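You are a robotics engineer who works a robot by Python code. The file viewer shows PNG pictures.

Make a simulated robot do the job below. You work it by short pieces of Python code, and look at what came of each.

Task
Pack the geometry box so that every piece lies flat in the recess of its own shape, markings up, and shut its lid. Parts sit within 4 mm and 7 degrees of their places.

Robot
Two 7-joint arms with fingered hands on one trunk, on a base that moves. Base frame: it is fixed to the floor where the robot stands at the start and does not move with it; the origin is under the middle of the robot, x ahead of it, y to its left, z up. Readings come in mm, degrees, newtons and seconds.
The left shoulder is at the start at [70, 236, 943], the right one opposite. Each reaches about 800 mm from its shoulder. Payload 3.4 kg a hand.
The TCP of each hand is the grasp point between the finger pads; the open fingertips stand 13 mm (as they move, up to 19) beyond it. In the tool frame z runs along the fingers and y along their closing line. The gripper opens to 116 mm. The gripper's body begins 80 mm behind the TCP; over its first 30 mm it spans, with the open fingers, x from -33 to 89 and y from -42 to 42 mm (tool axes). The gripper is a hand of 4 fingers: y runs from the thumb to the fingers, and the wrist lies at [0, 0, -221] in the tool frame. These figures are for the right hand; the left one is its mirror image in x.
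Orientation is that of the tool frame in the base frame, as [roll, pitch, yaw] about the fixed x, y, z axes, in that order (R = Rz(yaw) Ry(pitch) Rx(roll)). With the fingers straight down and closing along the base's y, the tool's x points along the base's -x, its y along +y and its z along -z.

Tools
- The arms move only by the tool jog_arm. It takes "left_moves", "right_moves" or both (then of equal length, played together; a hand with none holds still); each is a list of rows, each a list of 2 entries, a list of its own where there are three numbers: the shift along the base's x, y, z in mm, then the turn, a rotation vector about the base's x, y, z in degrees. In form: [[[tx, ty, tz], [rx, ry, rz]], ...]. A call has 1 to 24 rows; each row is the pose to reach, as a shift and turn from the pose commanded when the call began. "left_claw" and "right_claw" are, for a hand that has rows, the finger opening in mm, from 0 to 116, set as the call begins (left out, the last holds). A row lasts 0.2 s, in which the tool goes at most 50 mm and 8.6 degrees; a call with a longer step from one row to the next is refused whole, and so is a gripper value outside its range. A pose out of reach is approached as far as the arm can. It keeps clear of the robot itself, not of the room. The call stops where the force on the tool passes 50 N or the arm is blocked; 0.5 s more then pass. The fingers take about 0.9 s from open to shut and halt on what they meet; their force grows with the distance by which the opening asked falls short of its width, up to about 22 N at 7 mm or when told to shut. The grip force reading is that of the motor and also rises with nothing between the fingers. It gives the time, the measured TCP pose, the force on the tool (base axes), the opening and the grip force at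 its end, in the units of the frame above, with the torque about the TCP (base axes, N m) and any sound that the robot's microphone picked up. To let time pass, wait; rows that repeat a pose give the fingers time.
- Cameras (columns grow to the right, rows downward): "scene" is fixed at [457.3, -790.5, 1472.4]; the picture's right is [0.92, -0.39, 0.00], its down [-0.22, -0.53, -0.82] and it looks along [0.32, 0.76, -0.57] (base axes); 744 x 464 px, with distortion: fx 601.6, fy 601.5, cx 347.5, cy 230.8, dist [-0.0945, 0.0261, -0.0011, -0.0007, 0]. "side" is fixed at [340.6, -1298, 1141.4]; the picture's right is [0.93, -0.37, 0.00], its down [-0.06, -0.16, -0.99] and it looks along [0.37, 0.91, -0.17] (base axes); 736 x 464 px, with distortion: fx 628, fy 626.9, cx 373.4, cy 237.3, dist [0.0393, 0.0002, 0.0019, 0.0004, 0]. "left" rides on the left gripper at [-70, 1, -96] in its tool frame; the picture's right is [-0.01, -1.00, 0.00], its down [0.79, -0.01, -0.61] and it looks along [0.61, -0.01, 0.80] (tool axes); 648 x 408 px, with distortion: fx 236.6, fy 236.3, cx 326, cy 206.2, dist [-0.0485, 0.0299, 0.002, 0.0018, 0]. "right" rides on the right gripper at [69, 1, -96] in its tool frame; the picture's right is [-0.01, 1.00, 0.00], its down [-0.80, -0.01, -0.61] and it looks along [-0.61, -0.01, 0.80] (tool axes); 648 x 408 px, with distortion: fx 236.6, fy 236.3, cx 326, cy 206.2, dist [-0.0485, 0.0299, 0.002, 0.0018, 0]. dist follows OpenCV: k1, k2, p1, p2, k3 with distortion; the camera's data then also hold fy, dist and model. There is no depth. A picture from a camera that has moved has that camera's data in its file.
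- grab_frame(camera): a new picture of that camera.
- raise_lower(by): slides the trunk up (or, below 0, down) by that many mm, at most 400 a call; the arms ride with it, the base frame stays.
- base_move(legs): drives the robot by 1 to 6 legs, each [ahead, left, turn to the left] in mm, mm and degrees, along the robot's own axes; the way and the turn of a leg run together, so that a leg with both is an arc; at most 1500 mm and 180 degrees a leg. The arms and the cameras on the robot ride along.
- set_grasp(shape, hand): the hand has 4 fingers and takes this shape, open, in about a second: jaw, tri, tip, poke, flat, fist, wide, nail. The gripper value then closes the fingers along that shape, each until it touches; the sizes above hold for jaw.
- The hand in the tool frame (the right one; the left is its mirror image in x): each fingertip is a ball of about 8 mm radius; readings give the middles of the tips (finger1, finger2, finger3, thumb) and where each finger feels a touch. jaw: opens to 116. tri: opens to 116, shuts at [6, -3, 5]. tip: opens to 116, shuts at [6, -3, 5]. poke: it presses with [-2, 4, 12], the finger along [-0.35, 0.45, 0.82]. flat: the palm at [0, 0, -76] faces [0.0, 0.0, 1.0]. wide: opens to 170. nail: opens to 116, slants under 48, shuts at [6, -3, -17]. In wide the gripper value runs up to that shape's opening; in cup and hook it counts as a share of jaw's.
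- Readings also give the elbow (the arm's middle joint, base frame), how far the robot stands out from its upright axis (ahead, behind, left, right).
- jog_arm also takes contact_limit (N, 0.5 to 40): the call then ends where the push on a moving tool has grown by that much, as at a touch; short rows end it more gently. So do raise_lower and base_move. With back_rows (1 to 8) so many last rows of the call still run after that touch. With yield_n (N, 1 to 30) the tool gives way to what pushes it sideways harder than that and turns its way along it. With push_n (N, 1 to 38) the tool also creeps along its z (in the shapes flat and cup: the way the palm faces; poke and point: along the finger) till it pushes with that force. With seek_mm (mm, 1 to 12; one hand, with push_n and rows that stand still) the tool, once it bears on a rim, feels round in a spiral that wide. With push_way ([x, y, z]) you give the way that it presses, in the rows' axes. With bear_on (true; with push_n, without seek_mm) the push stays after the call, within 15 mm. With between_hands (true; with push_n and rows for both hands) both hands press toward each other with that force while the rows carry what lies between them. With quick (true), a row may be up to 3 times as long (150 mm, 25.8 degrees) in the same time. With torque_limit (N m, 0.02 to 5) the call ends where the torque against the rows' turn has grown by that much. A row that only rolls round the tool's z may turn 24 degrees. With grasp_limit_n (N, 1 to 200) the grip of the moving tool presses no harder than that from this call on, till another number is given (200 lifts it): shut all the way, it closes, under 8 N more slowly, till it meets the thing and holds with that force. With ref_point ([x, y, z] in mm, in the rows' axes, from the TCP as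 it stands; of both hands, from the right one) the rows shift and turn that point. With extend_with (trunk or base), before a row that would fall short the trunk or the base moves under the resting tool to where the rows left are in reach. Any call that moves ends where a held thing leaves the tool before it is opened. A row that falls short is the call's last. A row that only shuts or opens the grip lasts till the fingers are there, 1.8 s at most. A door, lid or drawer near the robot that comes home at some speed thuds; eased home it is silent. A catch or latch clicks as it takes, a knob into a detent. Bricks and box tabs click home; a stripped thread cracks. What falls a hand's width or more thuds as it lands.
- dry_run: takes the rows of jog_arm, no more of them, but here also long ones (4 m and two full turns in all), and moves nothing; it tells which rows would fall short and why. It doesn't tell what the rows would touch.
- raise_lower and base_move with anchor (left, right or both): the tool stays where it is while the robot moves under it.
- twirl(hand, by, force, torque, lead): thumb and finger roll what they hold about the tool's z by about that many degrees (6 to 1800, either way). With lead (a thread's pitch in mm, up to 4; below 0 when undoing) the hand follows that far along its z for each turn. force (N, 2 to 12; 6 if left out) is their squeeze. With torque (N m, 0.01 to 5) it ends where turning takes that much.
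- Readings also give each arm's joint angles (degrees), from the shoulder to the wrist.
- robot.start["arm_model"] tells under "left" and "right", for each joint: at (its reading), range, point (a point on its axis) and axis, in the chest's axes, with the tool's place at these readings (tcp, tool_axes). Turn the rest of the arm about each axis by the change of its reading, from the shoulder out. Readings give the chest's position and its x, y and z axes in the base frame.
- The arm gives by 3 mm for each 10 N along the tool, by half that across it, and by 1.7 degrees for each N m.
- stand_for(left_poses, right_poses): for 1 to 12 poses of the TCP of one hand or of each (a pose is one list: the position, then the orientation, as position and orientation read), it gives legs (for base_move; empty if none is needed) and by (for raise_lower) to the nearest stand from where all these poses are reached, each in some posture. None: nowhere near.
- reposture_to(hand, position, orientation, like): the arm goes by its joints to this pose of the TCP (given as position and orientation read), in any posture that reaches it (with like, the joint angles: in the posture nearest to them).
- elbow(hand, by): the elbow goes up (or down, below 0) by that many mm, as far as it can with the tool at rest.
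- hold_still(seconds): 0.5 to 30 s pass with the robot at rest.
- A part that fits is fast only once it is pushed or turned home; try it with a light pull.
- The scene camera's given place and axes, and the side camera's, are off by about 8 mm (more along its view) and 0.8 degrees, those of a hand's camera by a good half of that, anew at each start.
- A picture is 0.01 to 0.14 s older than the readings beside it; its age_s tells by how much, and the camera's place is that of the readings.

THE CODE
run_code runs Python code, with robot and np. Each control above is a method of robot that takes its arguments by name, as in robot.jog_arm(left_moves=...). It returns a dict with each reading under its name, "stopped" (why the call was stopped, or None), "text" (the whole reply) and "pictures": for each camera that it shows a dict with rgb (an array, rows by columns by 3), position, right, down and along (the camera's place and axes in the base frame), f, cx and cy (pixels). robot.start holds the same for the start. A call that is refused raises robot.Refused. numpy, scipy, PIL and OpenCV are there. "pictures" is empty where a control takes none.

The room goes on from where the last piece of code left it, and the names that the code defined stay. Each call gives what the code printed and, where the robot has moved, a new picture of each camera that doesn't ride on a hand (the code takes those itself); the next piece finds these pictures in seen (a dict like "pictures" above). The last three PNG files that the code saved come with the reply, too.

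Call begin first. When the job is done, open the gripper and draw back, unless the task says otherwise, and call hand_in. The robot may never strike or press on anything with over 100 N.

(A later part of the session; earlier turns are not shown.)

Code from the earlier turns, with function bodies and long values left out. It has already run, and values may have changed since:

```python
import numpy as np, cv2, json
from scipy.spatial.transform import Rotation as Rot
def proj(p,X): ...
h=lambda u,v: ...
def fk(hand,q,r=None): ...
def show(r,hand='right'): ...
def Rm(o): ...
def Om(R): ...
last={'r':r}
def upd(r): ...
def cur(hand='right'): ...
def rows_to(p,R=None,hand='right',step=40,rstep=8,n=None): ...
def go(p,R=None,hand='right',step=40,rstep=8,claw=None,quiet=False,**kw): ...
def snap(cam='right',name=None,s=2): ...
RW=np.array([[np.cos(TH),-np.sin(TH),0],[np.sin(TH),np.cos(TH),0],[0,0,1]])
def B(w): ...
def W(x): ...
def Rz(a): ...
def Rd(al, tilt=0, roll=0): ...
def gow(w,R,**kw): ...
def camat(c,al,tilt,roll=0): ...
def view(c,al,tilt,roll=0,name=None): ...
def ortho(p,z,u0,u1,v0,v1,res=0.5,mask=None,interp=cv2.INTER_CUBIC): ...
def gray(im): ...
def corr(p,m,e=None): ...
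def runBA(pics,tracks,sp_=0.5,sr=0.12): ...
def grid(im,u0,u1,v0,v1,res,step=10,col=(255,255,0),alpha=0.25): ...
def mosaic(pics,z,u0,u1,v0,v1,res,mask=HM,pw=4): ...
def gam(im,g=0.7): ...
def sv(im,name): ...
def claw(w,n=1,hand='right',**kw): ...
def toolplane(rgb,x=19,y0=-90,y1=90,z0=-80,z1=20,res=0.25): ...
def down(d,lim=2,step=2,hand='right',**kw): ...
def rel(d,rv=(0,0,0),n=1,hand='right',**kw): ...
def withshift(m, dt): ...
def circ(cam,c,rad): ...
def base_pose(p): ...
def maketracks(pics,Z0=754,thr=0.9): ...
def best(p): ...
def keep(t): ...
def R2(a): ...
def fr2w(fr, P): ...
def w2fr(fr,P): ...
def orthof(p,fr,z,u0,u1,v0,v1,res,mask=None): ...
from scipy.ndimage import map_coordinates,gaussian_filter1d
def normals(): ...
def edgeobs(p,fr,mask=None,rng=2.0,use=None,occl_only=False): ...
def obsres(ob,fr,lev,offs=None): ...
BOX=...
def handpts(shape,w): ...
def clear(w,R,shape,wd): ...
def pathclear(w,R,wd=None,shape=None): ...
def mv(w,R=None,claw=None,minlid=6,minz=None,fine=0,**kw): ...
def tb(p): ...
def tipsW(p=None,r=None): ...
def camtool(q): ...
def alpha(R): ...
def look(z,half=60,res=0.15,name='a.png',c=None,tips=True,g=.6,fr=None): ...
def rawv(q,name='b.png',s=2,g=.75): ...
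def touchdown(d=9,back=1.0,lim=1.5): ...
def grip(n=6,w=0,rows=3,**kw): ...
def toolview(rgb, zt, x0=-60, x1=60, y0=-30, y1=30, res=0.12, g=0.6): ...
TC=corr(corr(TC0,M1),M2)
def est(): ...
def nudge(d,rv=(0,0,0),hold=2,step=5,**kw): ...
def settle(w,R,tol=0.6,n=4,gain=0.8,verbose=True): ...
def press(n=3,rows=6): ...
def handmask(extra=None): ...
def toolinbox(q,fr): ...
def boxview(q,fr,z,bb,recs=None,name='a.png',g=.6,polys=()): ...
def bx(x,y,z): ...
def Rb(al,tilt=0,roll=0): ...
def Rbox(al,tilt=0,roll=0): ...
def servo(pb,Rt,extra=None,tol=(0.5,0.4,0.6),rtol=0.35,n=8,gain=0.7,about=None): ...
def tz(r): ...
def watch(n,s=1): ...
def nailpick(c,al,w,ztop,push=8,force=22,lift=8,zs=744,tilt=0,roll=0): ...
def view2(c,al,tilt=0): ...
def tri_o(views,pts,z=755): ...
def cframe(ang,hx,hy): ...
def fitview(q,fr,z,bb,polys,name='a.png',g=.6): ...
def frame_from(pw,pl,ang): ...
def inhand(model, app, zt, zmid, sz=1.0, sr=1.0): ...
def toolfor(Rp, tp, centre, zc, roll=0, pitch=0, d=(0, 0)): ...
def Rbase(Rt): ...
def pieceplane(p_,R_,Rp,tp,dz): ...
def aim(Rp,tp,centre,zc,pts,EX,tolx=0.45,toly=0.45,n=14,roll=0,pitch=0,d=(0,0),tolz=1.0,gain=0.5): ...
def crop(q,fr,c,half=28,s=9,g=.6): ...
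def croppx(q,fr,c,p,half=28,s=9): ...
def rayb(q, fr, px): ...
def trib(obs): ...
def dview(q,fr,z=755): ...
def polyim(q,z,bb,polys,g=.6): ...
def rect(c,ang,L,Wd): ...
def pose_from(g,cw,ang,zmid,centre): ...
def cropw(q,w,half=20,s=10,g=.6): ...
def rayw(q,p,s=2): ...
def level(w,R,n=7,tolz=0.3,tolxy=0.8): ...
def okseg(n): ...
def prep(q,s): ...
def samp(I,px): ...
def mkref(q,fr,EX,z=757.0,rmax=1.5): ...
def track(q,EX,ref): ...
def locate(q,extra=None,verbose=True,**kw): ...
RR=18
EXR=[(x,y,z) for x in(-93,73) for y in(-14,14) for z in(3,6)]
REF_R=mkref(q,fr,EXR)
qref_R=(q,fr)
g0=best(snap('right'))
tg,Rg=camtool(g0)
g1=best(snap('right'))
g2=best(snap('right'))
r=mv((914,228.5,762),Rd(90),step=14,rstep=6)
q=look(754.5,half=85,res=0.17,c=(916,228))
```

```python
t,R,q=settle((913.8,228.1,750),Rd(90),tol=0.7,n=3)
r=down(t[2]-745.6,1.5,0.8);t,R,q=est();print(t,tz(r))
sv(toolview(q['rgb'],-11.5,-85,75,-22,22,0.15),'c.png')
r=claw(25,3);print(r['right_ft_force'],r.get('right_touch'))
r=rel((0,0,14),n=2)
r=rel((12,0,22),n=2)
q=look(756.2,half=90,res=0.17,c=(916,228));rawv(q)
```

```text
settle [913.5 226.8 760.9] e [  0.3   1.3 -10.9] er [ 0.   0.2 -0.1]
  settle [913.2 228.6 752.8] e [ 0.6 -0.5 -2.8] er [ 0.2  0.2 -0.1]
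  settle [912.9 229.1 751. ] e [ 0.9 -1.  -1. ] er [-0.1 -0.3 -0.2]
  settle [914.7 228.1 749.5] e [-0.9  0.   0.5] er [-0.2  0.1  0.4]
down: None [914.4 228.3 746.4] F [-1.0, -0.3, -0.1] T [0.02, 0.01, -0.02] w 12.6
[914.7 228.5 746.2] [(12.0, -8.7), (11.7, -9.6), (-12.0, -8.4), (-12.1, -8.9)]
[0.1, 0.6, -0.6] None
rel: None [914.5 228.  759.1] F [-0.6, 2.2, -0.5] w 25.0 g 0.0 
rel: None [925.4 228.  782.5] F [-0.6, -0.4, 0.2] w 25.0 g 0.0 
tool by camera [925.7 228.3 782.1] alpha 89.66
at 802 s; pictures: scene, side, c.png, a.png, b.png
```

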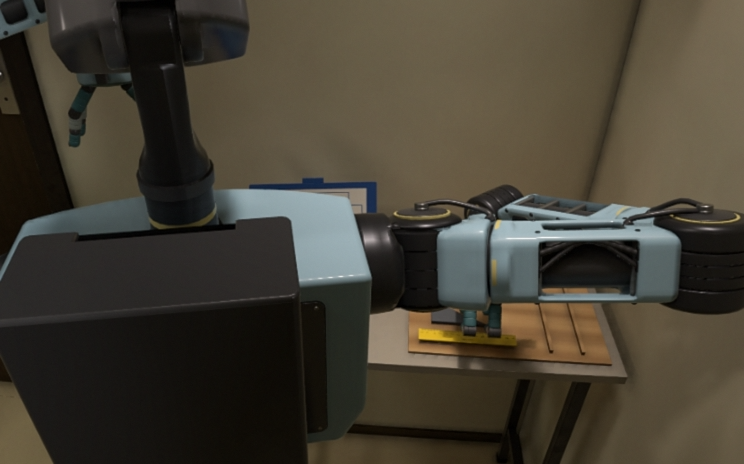

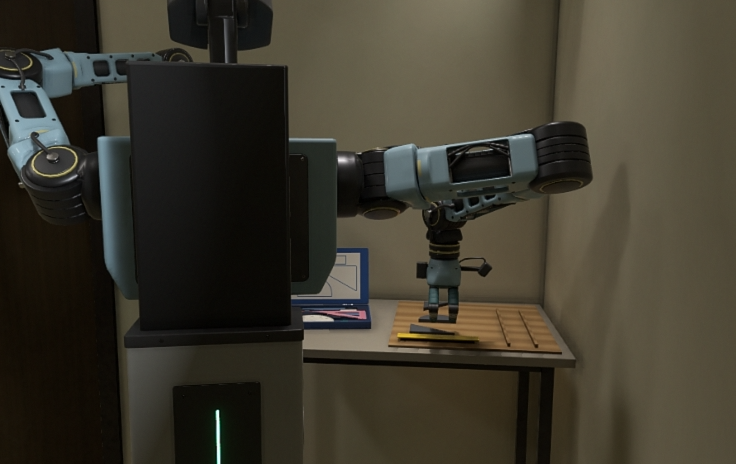

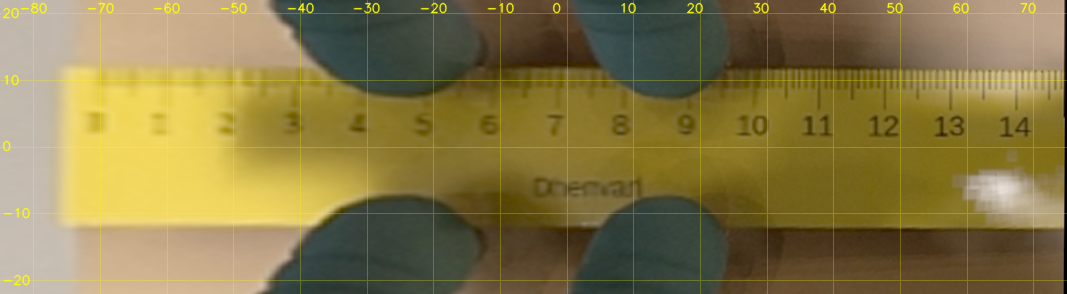

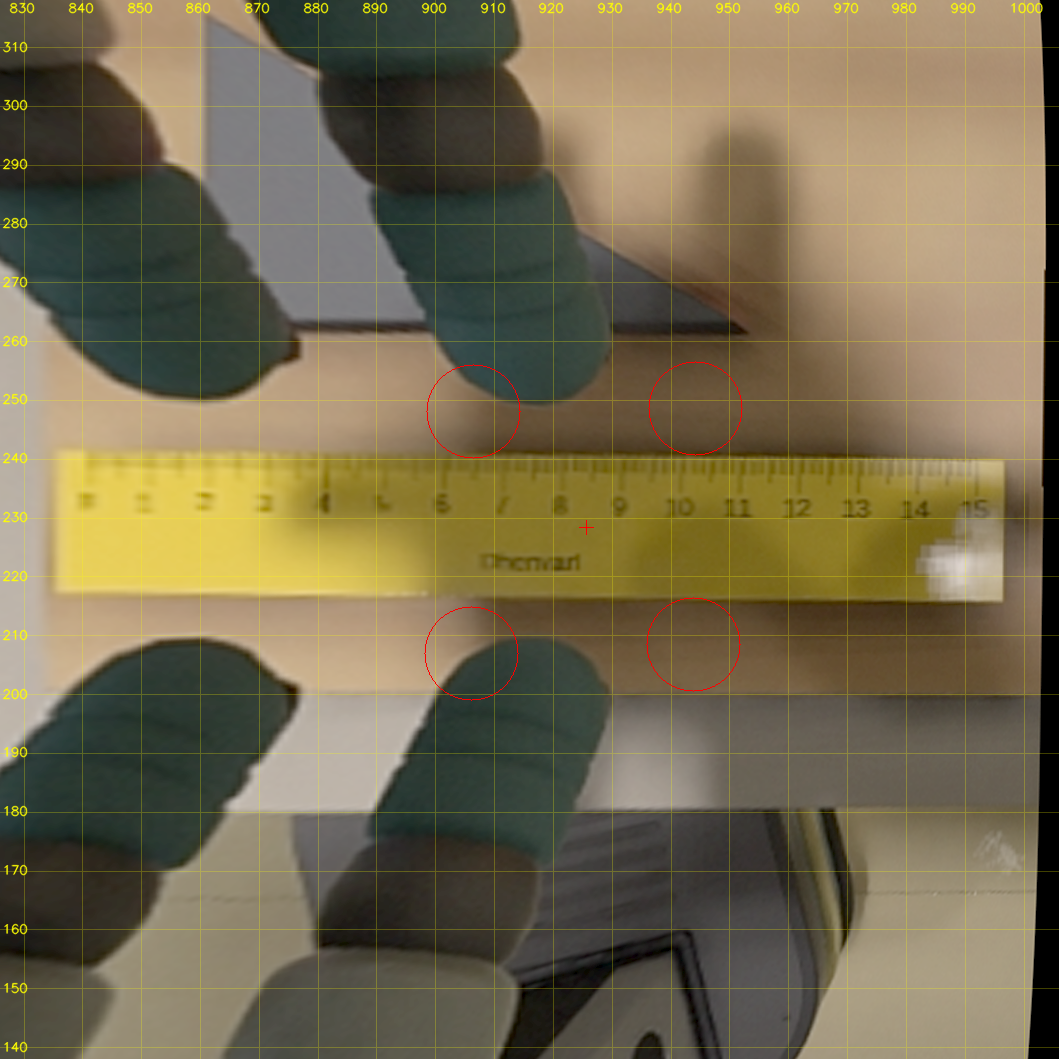

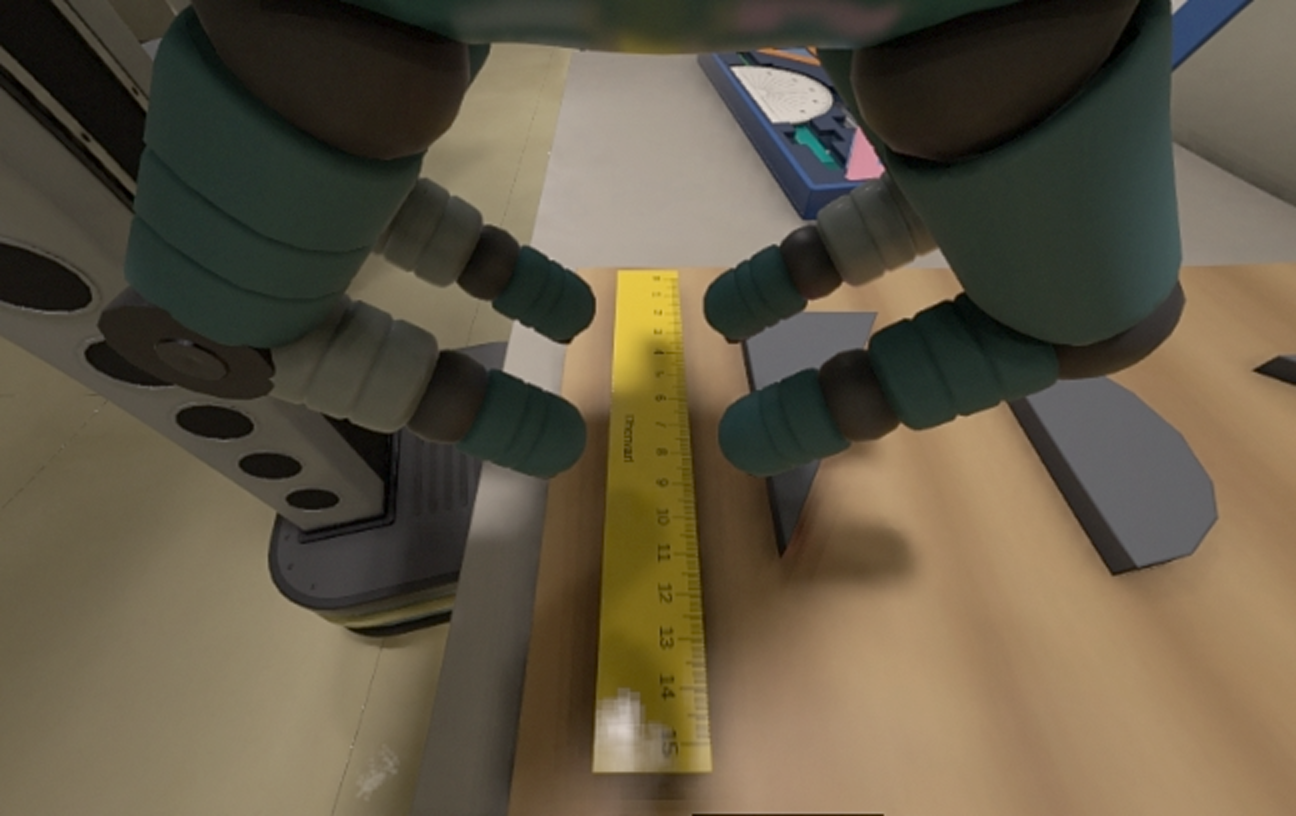

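```python
r=rel((0,0,12),n=1)
r=upd(robot.set_grasp(shape='jaw',hand='right'))
r=claw(33,5,grasp_limit_n=3.5)
r=mv((926.4,228.5,776),Rd(89.4),step=8)
level((926.4,228.5,770),Rd(89.4),n=3,tolz=1.5)
r=down(7,2,1)
q=level((926.4,228.5,760.9),Rd(89.4),n=6)
print(last['r']['right_fingertips'],last['r']['right_ft_force'])
sv(toolview(q['rgb'],4,-95,75,-26,26,0.16),'a.png')
```

```text
rel: None [926.7 226.6 792.4] F [0.3, -0.5, -0.3] w 25.0 g 0.1 
at [926.4 229.1 778.9] err [-0.   0.6  2.9] rot [-0.5 -0.2  0.1] clr [221. 138. 763.] elb u 1089 q7 41 F [-0.9, 0.2, -0.4] w 31.3
[926.4 229.6 779. ] [ 0.  -1.1 -9. ] [ 0.4  0.2 -0.2] None
[927.1 229.8 771. ] [-0.7 -1.3 -1. ] [-0.1  0.1 -0.2] None
[926.5 228.3 771.2] [-0.1  0.2 -1.2] [-0.1  0.1 -0.2] None
down: None [926.1 228.2 761.2] F [0.3, -0.6, 0.4] T [0.02, -0.01, 0.02] w 31.3
[926.4 227.9 761.6] [-0.   0.6 -0.7] [-0.  -0.  -0.3] None
[927.5 228.6 762.5] [-1.1 -0.1 -1.6] [ 0.  -0.   0.2] None
[926.9 228.8 760.1] [-0.5 -0.3  0.8] [-0.   0.1  0.2] None
[925.8 228.  761.8] [ 0.6  0.5 -0.9] [-0.   0.   0.2] None
[925.2 227.9 761.9] [ 1.2  0.6 -1. ] [ 0.2  0.  -0.3] None
[925.7 228.5 760. ] [0.7 0.  0.9] [ 0.1 -0.1 -0.3] None
[927.9 229.2 761.5] [-1.5 -0.7 -0.6] [-0.3 -0.1  0.2] None
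[[18.6, 24.0, 5.1], [-18.3, 23.8, 5.3], [-18.5, -24.3, 5.1], [19.2, -23.9, 4.6]] [-0.5, -0.8, 0.0]
at 815 s; pictures: scene, side, a.png
```

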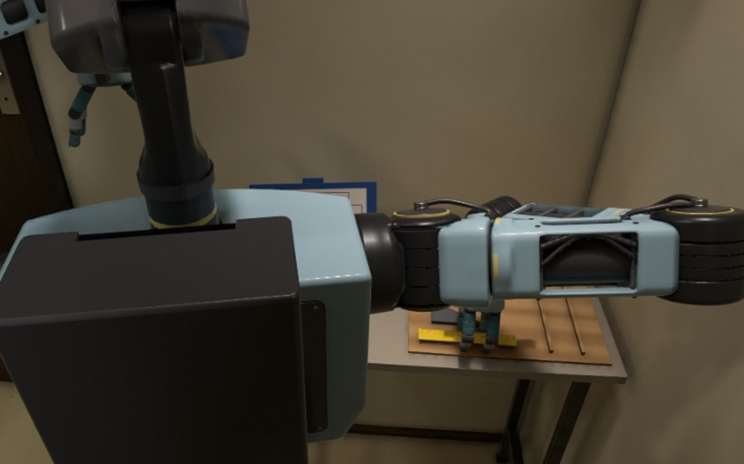

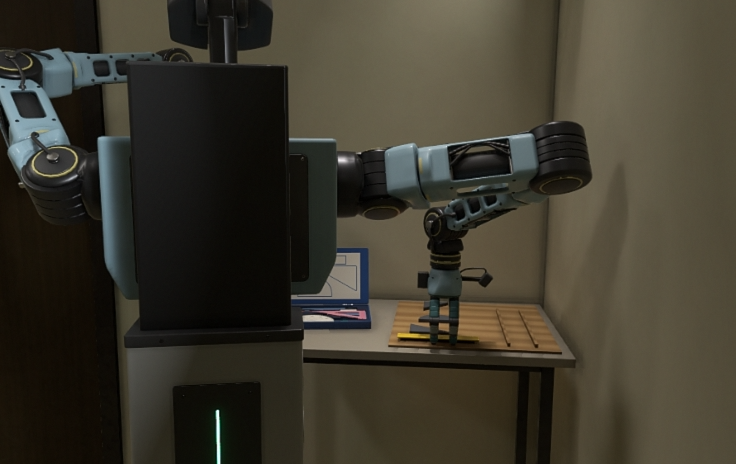

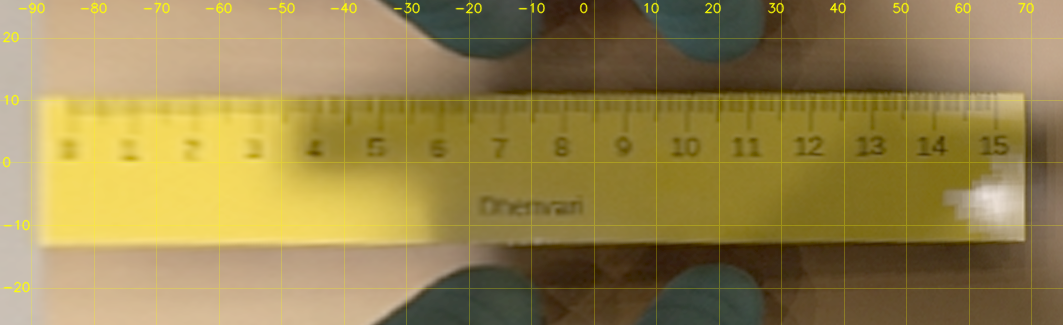

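```python
def rulerfit(q,zt=4.0):
    # outline of the ruler in the plane zt of the tool: ends and the two long edges
    X,Y=np.meshgrid(np.arange(-100,75,.1),np.arange(-20,20,.1));px=proj(TC,np.c_[X.ravel(),Y.ravel(),np.full(X.size,zt)])
    im=cv2.remap(q['rgb'].astype(np.float32),px[:,0].reshape(X.shape).astype(np.float32),px[:,1].reshape(X.shape).astype(np.float32),cv2.INTER_LINEAR)
    s=np.log(im[...,0]+im[...,1]+20)-np.log(2*im[...,2]+20);L=im.mean(2);xs=X[0];ys=Y[:,0]
    def edge(prof,coord,sign,lo,hi):
        g=sign*gaussian_filter1d(prof,5,order=1);g[(coord<lo)|(coord>hi)]=-9;return coord[np.argmax(g)]
    y_=im[...,1]-im[...,2]
    row=y_[(ys>3)&(ys<8)].mean(0);x0=edge(row,xs,1,-98,-80);x1=edge(row,xs,-1,60,74)
    E=[]
    for xc in(-80,-65,-50,42,52,62):
        col=y_[:,abs(xs-xc)<4].mean(1);E.append((xc,-edge(col,ys,1,-17,-7),-edge(col,ys,-1,7,17)))
    return x0,x1,np.array(E)
for k in range(7):
    t,R,q=est();x0,x1,E=rulerfit(q);zt=4+100*(159.2/(x1-x0)-1);er=W(Rot.from_matrix(Rd(89.4)@R.T).as_rotvec(degrees=True));print(t,x0,x1,'zt %.2f'%zt,((E[:,1]+E[:,2])/2).round(1),er,last['r'].get('right_touch'))
    if 3.2<zt<4.0 and np.abs(er[:2]).max()<.3: break
    r=nudge((0,(E[:,1]+E[:,2]).mean()*.25,(3.6-zt)*.6),er*[.6,.6,0])
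sv(toolview(q['rgb'],4,-95,75,-26,26,0.16),'a.png')
```

```text
[927.6 228.9 761.6] -88.60000000000065 69.19999999999038 zt 4.89 [-1.3 -1.3 -1.2 -0.7 -0.7 -0.6] [-0.3 -0.1  0.2] None
[927.  228.  761.2] -89.80000000000058 69.79999999999035 zt 3.75 [-1.1 -1.  -0.9 -0.6 -0.5 -0.5] [-0.3 -0.1  0.2] None
at 816 s; pictures: scene, side, a.png
```

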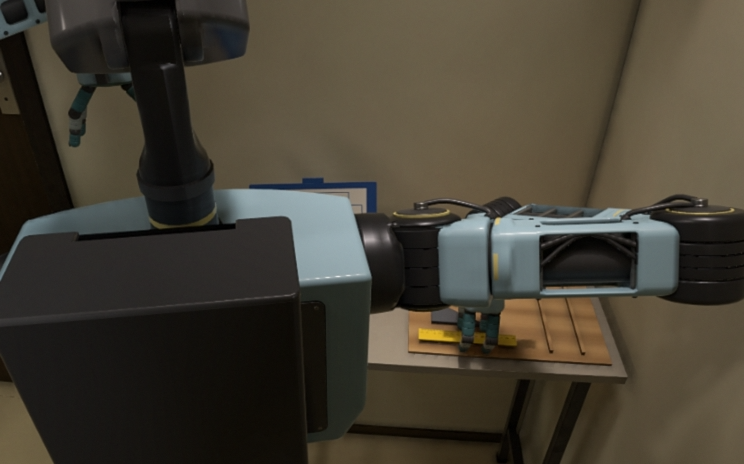

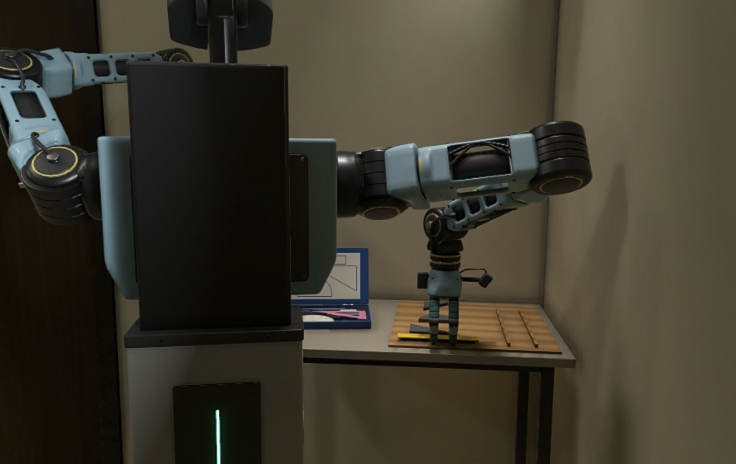

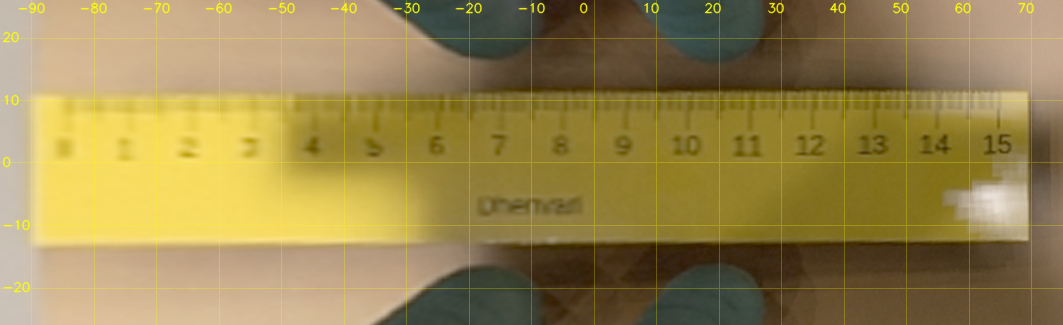

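```python
for k in range(7):
    t,R,q=est();x0,x1,E=rulerfit(q);zt=4+100*(159.9/(x1-x0)-1);er=W(Rot.from_matrix(Rd(89.4)@R.T).as_rotvec(degrees=True));print(t,round(x0,1),round(x1,1),'zt %.2f'%zt,((E[:,1]+E[:,2])/2).round(1),er,last['r'].get('right_touch'))
    if 3.1<zt<3.95 and np.abs(er[:2]).max()<.35: break
    r=nudge((0,(E[:,1]+E[:,2]).mean()*.25,(3.55-zt)*.6),er*[.6,.6,0])
r=grip(3.5,0,5)
g0=best(snap('right'));tg,Rg=camtool(g0);print('tool',tg,alpha(Rg),rulerfit(g0)[:2])
r=rel((0,0,7),n=2)
g1=best(snap('right'));print(rulerfit(g1)[:2])
watch(3)
g2=best(snap('right'));print(rulerfit(g2))
sv(np.vstack([toolview(g['rgb'],4,-95,75,-22,22,0.16) for g in (g0,g2)]),'a.png');rawv(g2)
```

```text
[927.  228.  761.2] -89.8 69.8 zt 4.19 [-1.1 -1.  -0.9 -0.6 -0.5 -0.5] [-0.3 -0.1  0.2] None
[927.1 228.7 760.7] -91.0 69.7 zt 3.50 [-0.6 -0.6 -0.5 -0.1  0.   0. ] [ 0.3 -0.1  0.3] None
grip None w 21.0 g 3.9 F [0.3, 0.2, 0.5] [927.6 228.4 761.1] 
 tips [[19.8, 17.9, 5.1], [-19.1, 18.3, 5.6], [-18.7, -18.1, 4.0], [19.0, -18.5, 4.2]] 
 touch [[18.9, 11.6, 5.0], [-18.8, 11.5, 4.9], [-19.1, -11.2, 3.7], [18.2, -12.1, 5.5]]
tool [926.9 228.6 760.8] 89.1482013149189 (np.float64(-91.90000000000046), np.float64(69.89999999999034))
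rel: None [926.2 228.7 767. ] F [0.7, -0.9, -0.7] w 21.0 g 4.1 [[19.0, 12.2, 4.8], [-19.1, 12.0, 3.1], [-19.4, -11.5, 3.9], [18.8, -12.2, 4.7]]
(np.float64(-92.00000000000045), np.float64(69.89999999999034))
  t 820.1 w 21.0 g 3.7 Fz 0.32 z 767.2 [(11.9, 4.9), (12.0, 4.2), (-11.8, 4.2), (-12.1, 4.4)]
  t 821.1 w 21.0 g 3.7 Fz -0.23 z 767.2 [(11.8, 5.8), (11.7, 4.5), (-11.6, 3.6), (-11.9, 4.9)]
  t 822.1 w 21.0 g 3.3 Fz 0.11 z 767.2 [(11.3, 5.2), (11.6, 4.0), (-12.4, 3.8), (-11.5, 4.5)]
(np.float64(-92.10000000000045), np.float64(69.89999999999034), array([[-80. ,  12.7, -11.5],
       [-65. ,  12.6, -11.6],
       [-50. ,  12.5, -11.6],
       [ 42. ,  12.1, -12. ],
       [ 52. ,  12.2, -12. ],
       [ 62. ,  12.2, -12.1]]))
at 822 s; pictures: scene, side, a.png, b.png
```

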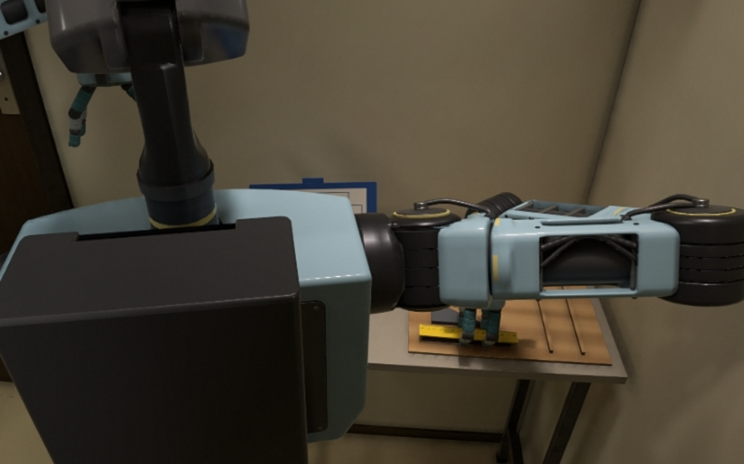

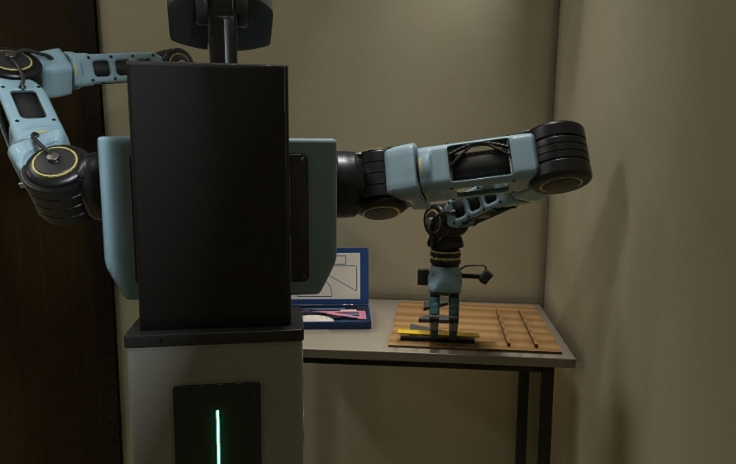

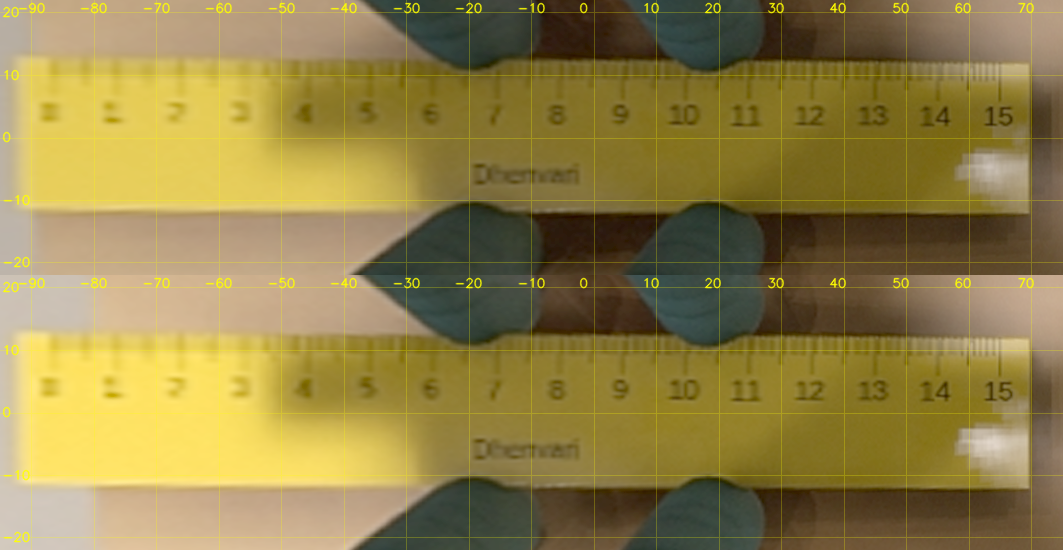

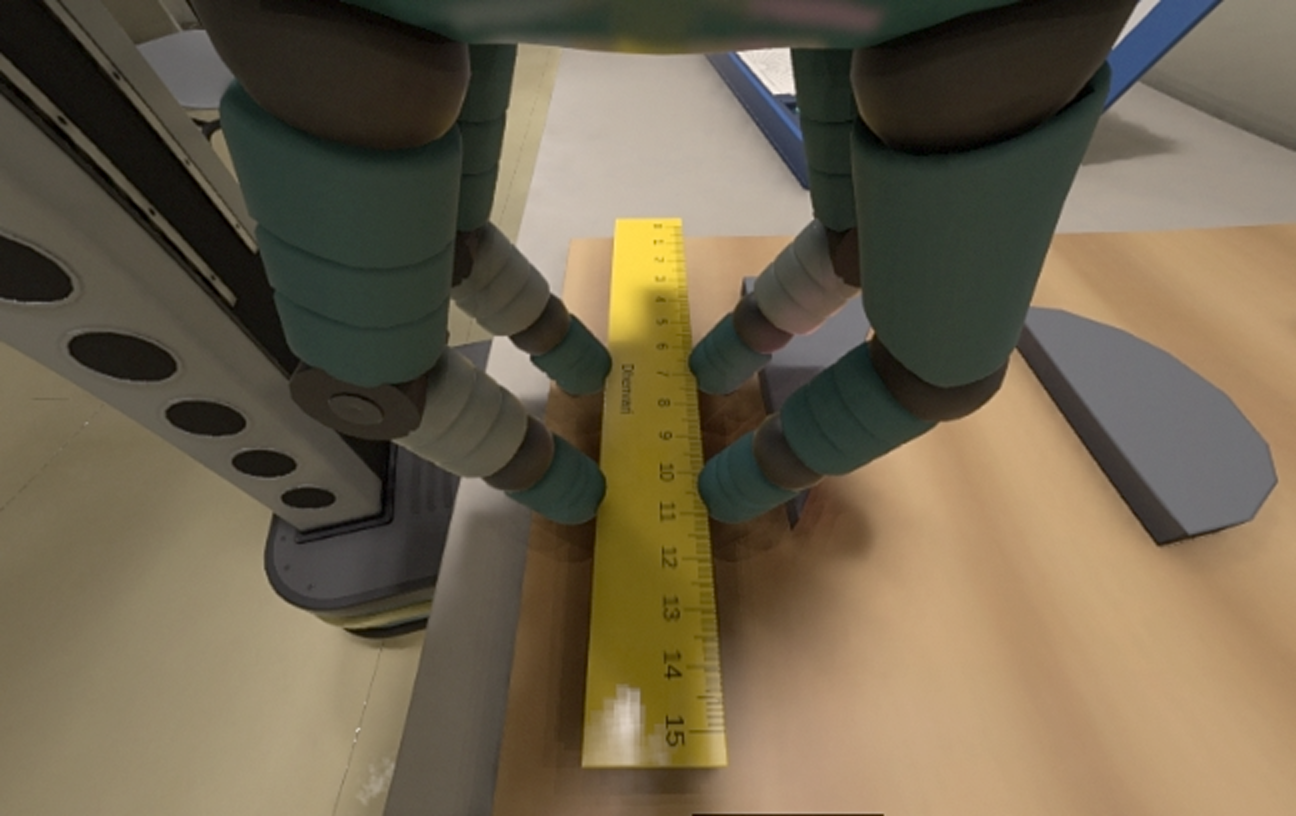

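```python
RC=(-0.5,45.75)
def rulerpose(q):
    x0,x1,E=rulerfit(q);m=np.polyfit(E[:,0],(E[:,1]+E[:,2])/2,1);print('ends %.1f %.1f'%(x0,x1),'mid',np.polyval(m,[x0,x1]).round(2),'w',(E[:,1]-E[:,2]).round(1))
    return inhand([(-80.45,45.75,.9),(79.45,45.75,.9)],[(x0,np.polyval(m,x0)),(x1,np.polyval(m,x1))],4.0,4.0,sz=0.6,sr=0.6)
Rp,tp=rulerpose(g2)
r=grip(2.5,0,1)
pb,Rt=toolfor(Rp,tp,RC,773.6,roll=RR,d=(0,-0.5));print(pb,Rot.from_matrix(Rt@Rbox(90,0,RR).T).as_rotvec(degrees=True));Rtb=RW@Rz(BOX[2])@Rt
r=mv((920,240,795),Rd(90),step=10)
r=mv(fr2w(BOX,np.array([120,-20,800.])),Rb(90),step=18)
r=mv(fr2w(BOX,np.array([10,10,795.])),Rtb,step=14,rstep=4)
r=mv(fr2w(BOX,np.array([10,37,781.])),Rtb,step=5,minlid=4)
print(tz(r));REF=REF_R
t,R,q=est();Rp,tp=rulerpose(q);q,fr=locate(q,EXR);p_,R_=toolinbox(q,fr);print(p_)
sv(np.vstack([toolview(g['rgb'],4,-95,75,-22,22,0.16) for g in (g2,q)]),'a.png');rawv(q)
```

```text
ends -92.1 69.9 mid [ 0.6 -0. ] w [24.2 24.2 24.1 24.1 24.2 24.3]
piece in tool [-9.74, -45.47, -3.9, 0.0, 0.14, -0.22] res px [0.0, -0.1, 0.0, 0.0]
grip None w 20.9 g 2.3 F [0.4, -0.1, 0.4] [926.8 228.8 767.2] 
 tips [[19.8, 17.9, 5.1], [-19.1, 18.3, 5.6], [-18.8, -18.9, 4.0], [19.0, -18.5, 4.2]] 
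 touch [[19.1, 11.7, 5.5], [-19.1, 11.8, 5.5], [-19.7, -12.0, 4.8], [19.1, -12.1, 5.0]]
[  9.6  43.8 777.3] [-0.  -0.2  0.2]
at [920.1 242.2 794.9] err [ 0.1  2.2 -0.1] rot [0.2 0.1 0.2] clr [216. 138. 754.] elb u 1089 q7 41 F [0.1, 0.6, -0.2] w 21.6
at [769.5 350.7 801.6] err [ 0.1 -4.2  1.6] rot [ 0.  -0.2 -0.1] clr [ 61. 145. 782.] elb u 1030 q7 56 F [0.1, -0.2, 1.0] w 21.6
at [655.9 370.6 792.1] err [-0.4  1.6 -2.9] rot [ 0.1  0.  -0.1] clr [ 42. 163. 776.] elb u 963 q7 77 F [0.5, -0.3, 0.7] w 21.6
at [653.1 395.  781.9] err [ 0.7 -0.8  0.9] rot [ 0.  -0.   0.3] clr [ 12. 137. 762.] elb u 956 q7 73 F [-0.5, 0.4, -0.6] w 21.6
[(12.0, 4.1), (12.6, 4.9), (-12.7, 4.3), (-12.1, 4.0)]
ends -90.2 69.8 mid [0.7 0.2] w [24.7 24.4 24.3 24.5 24.5 24.7]
piece in tool [-9.79, -45.33, -4.23, 0.0, -0.32, -0.18] res px [-0.0, 0.2, -0.0, -0.0]
  tracked [647.92, 357.74, 8.05] (2066, 2.23, 1.13)
[ 10.1  36.8 783.2]
at 831 s; pictures: scene, side, a.png, b.png
```

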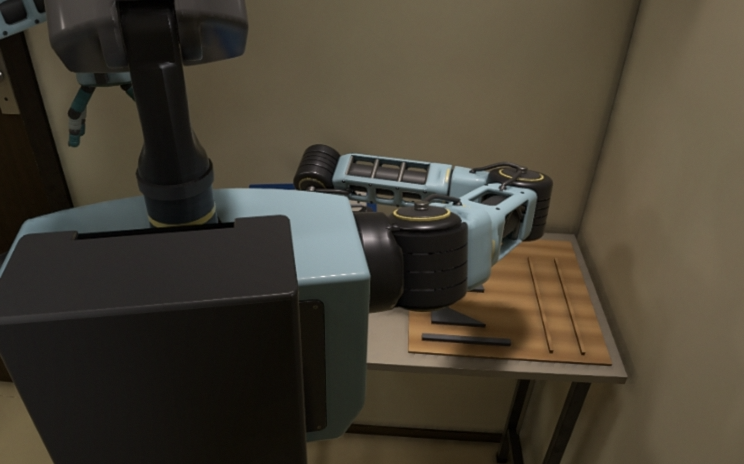

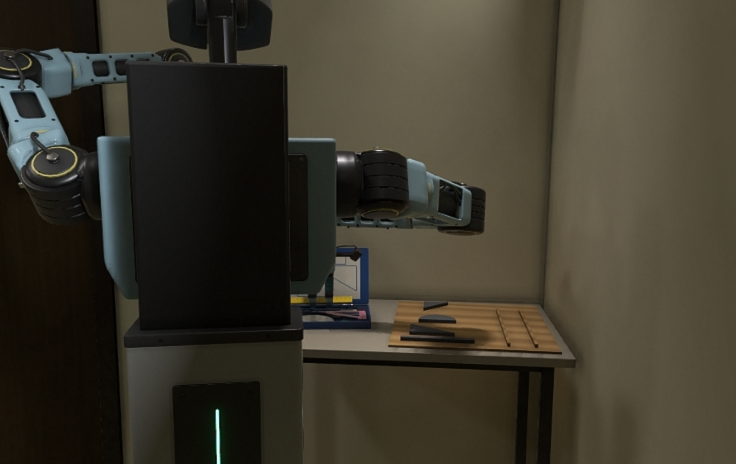

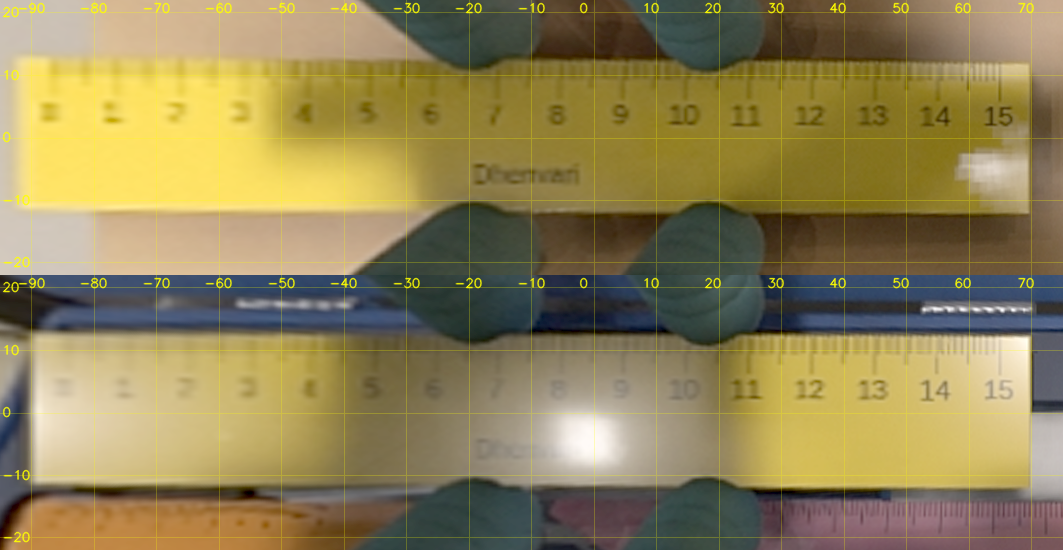

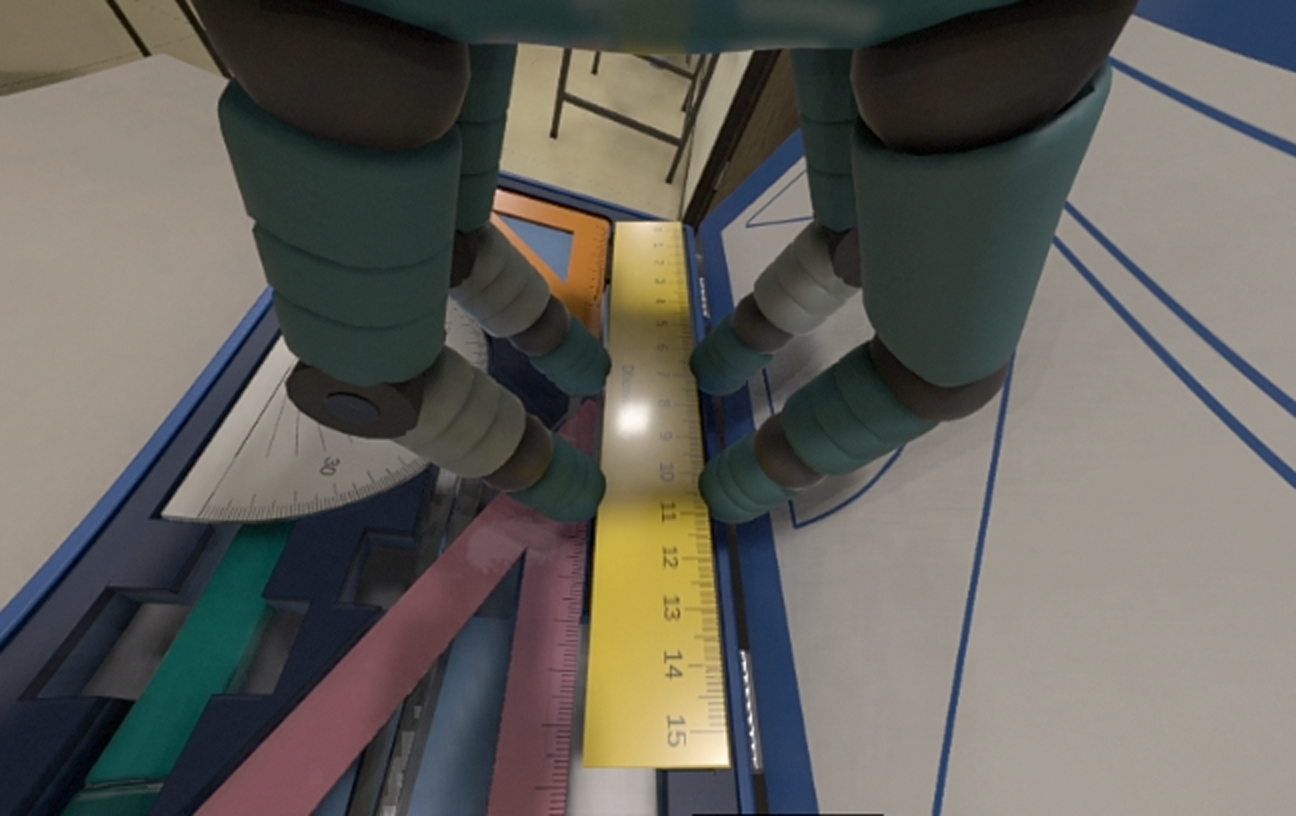

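```python
r=nudge(Rz(BOX[2])@np.array([0,4.0,-3.0]),step=2)
RP=[(-80,45.75),(79,45.75)]
ok,q,fr,p_,R_=aim(Rp,tp,RC,773.3,RP,EXR,tolx=0.3,toly=0.35,n=14,roll=RR,d=(0,-0.5),tolz=0.7,gain=0.5)
print(p_,fr,tz(last['r']));q_,fr_=locate(est()[2],EXR)
Rp2,tp2=rulerpose(q)
a=boxview(q,fr,pieceplane(p_,R_,Rp2,tp2,.9),(-90,90,20,70,0.165),['ruler'],name=None);b=boxview(q,fr,757.5,(-90,90,-10,70,0.165),['ruler','pink','orange'],name=None,g=.5);c=boxview(*qref_R,757.5,(-90,90,-10,70,0.165),['ruler','pink','orange'],name=None,g=.5)
sv(np.vstack([a,b,c]),'a.png')
```

```text
tracked [647.65, 356.87, 8.11] (2444, 1.14, 0.83)
  aim [[-0.96, 2.53, -1.13], [-0.95, 1.87, -2.35]] Fz -0.1 False
  aim [[-0.03, 1.48, -1.41], [-0.02, 0.88, -2.77]] Fz 0.0 False
  aim [[-0.9, -0.18, -0.56], [-0.9, 0.6, -0.29]] Fz -0.2 False
  aim [[-0.24, -0.82, -0.04], [-0.23, 0.0, 0.03]] Fz -0.3 False
  aim [[-0.26, 0.82, 0.36], [-0.26, 0.34, 0.58]] Fz -0.6 False
  aim [[-0.21, 0.84, 0.19], [-0.21, 0.31, 0.42]] Fz 0.2 False
  aim [[-0.29, -0.1, -0.19], [-0.29, -0.57, 0.14]] Fz -0.4 False
  aim [[0.66, -0.88, 0.47], [0.66, -0.02, 0.83]] Fz 0.2 False
  aim [[-0.43, -0.44, 0.39], [-0.43, 0.24, -0.84]] Fz 0.4 False
  aim [[0.87, 0.47, 0.11], [0.87, -0.18, 0.19]] Fz 0.7 False
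  aim [[0.8, -0.43, -0.05], [0.8, -1.06, -0.07]] Fz 0.0 False
  aim [[0.76, -0.89, -1.0], [0.76, -0.19, -0.86]] Fz 0.0 False
  aim [[-0.19, -0.63, -0.24], [-0.19, 0.02, -0.23]] Fz -0.2 False
  aim [[-0.15, 0.3, -0.22], [-0.15, -0.33, -0.1]] Fz -0.6 True
[  9.8  43.7 777.3] [647.6 357.9   8.1] [(12.0, 5.0), (12.7, 5.0), (-11.6, 5.4), (-12.7, 3.3)]
  tracked [647.57, 357.89, 8.1] (2494, 0.65, 0.31)
ends -90.3 69.8 mid [ 0.8 -0.3] w [24.1 24.1 23.9 24.2 24.3 24.4]
piece in tool [-9.95, -45.51, -4.22, 0.0, -0.3, -0.38] res px [-0.0, 0.2, -0.0, -0.0]
at 842 s; pictures: scene, side, a.png
```

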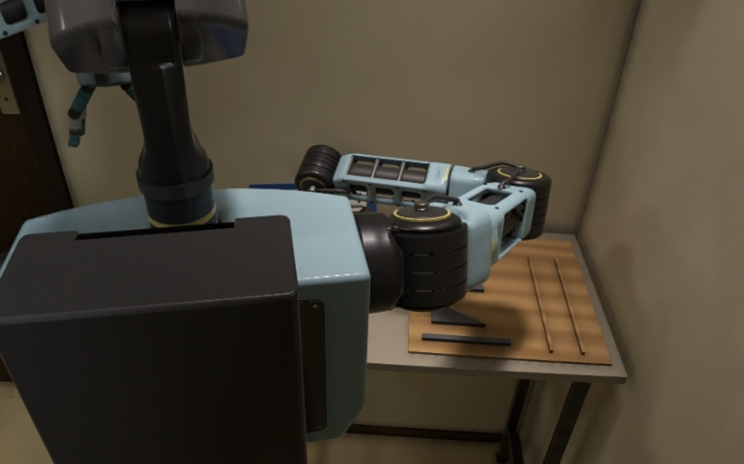

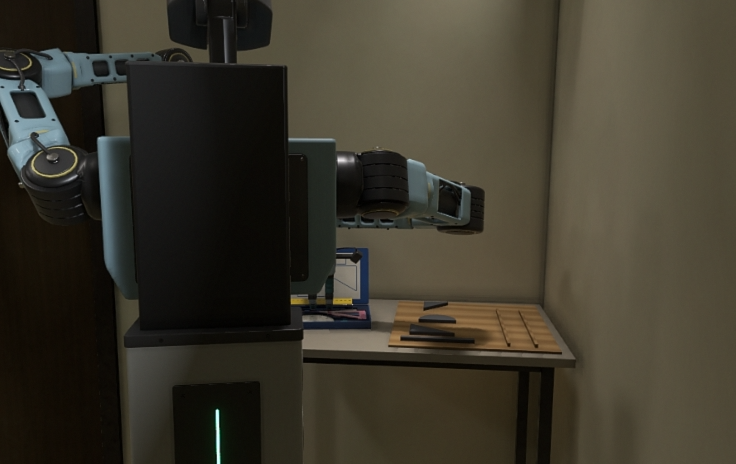

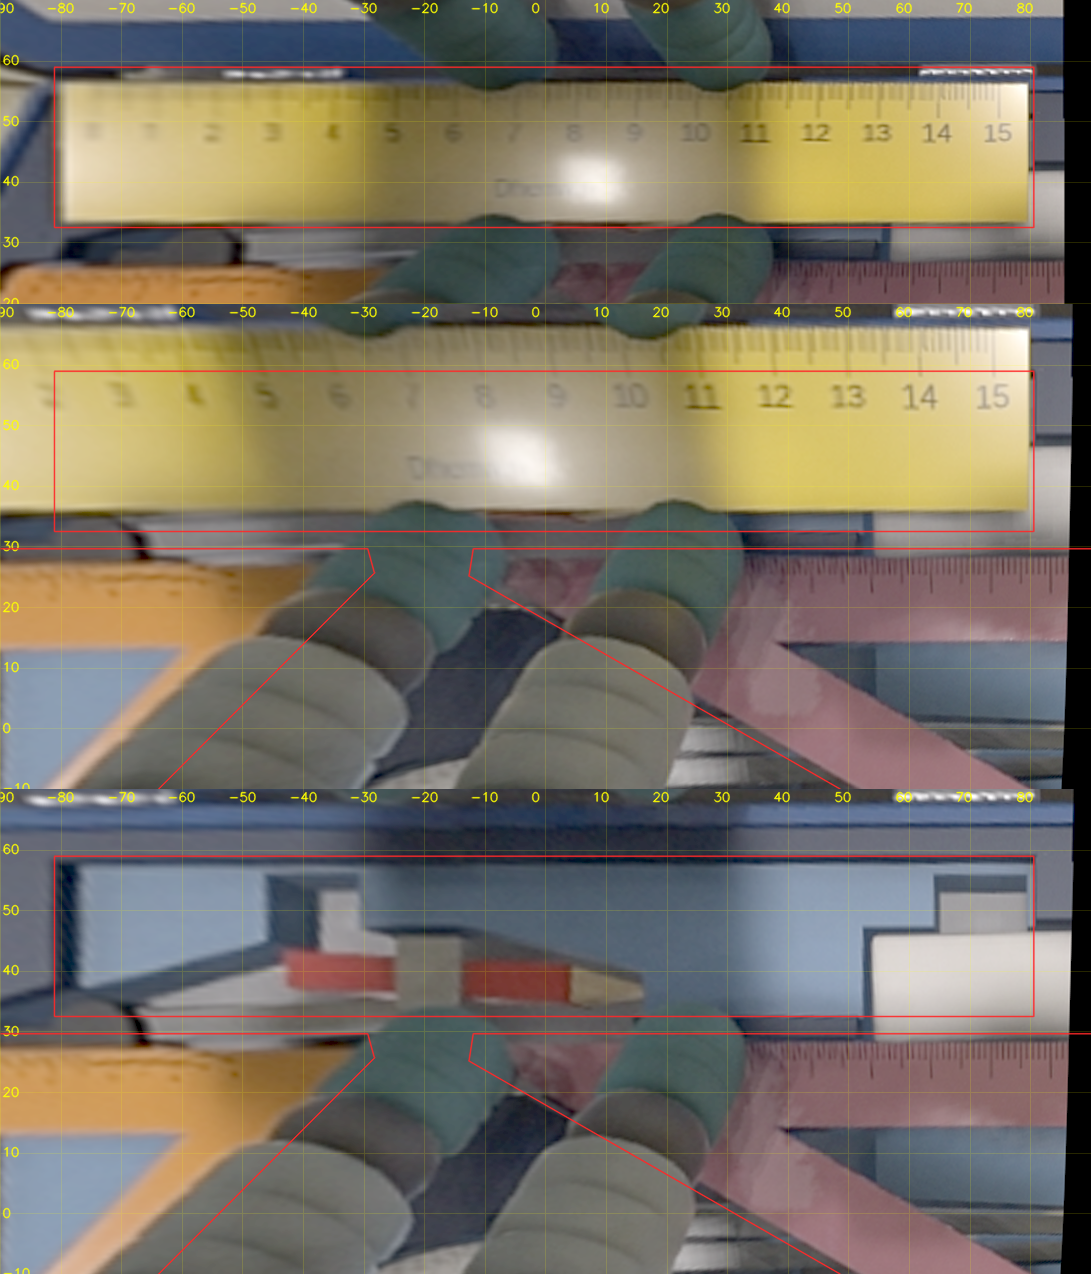

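```python
r=claw(28.5,3,grasp_limit_n=200);print(r['right_ft_force'],r.get('right_touch'),r['right_gripper_width'])
t,R,q=est();q,fr=locate(q,[(x,y,z) for x in(-93,73) for y in(-14,22) for z in(3,24)])
a=boxview(q,fr,756.0,(-90,90,20,70,0.165),['ruler'],name=None);b=boxview(q,fr,757.5,(-90,90,20,70,0.165),[],name=None)
sv(np.vstack([a,b]),'a.png');rawv(q)
```

```text
[-0.4, -0.7, 0.1] None 27.2
  tracked [647.66, 357.97, 8.12] (2196, 0.61, 0.27)
at 843 s; pictures: scene, side, a.png, b.png
```

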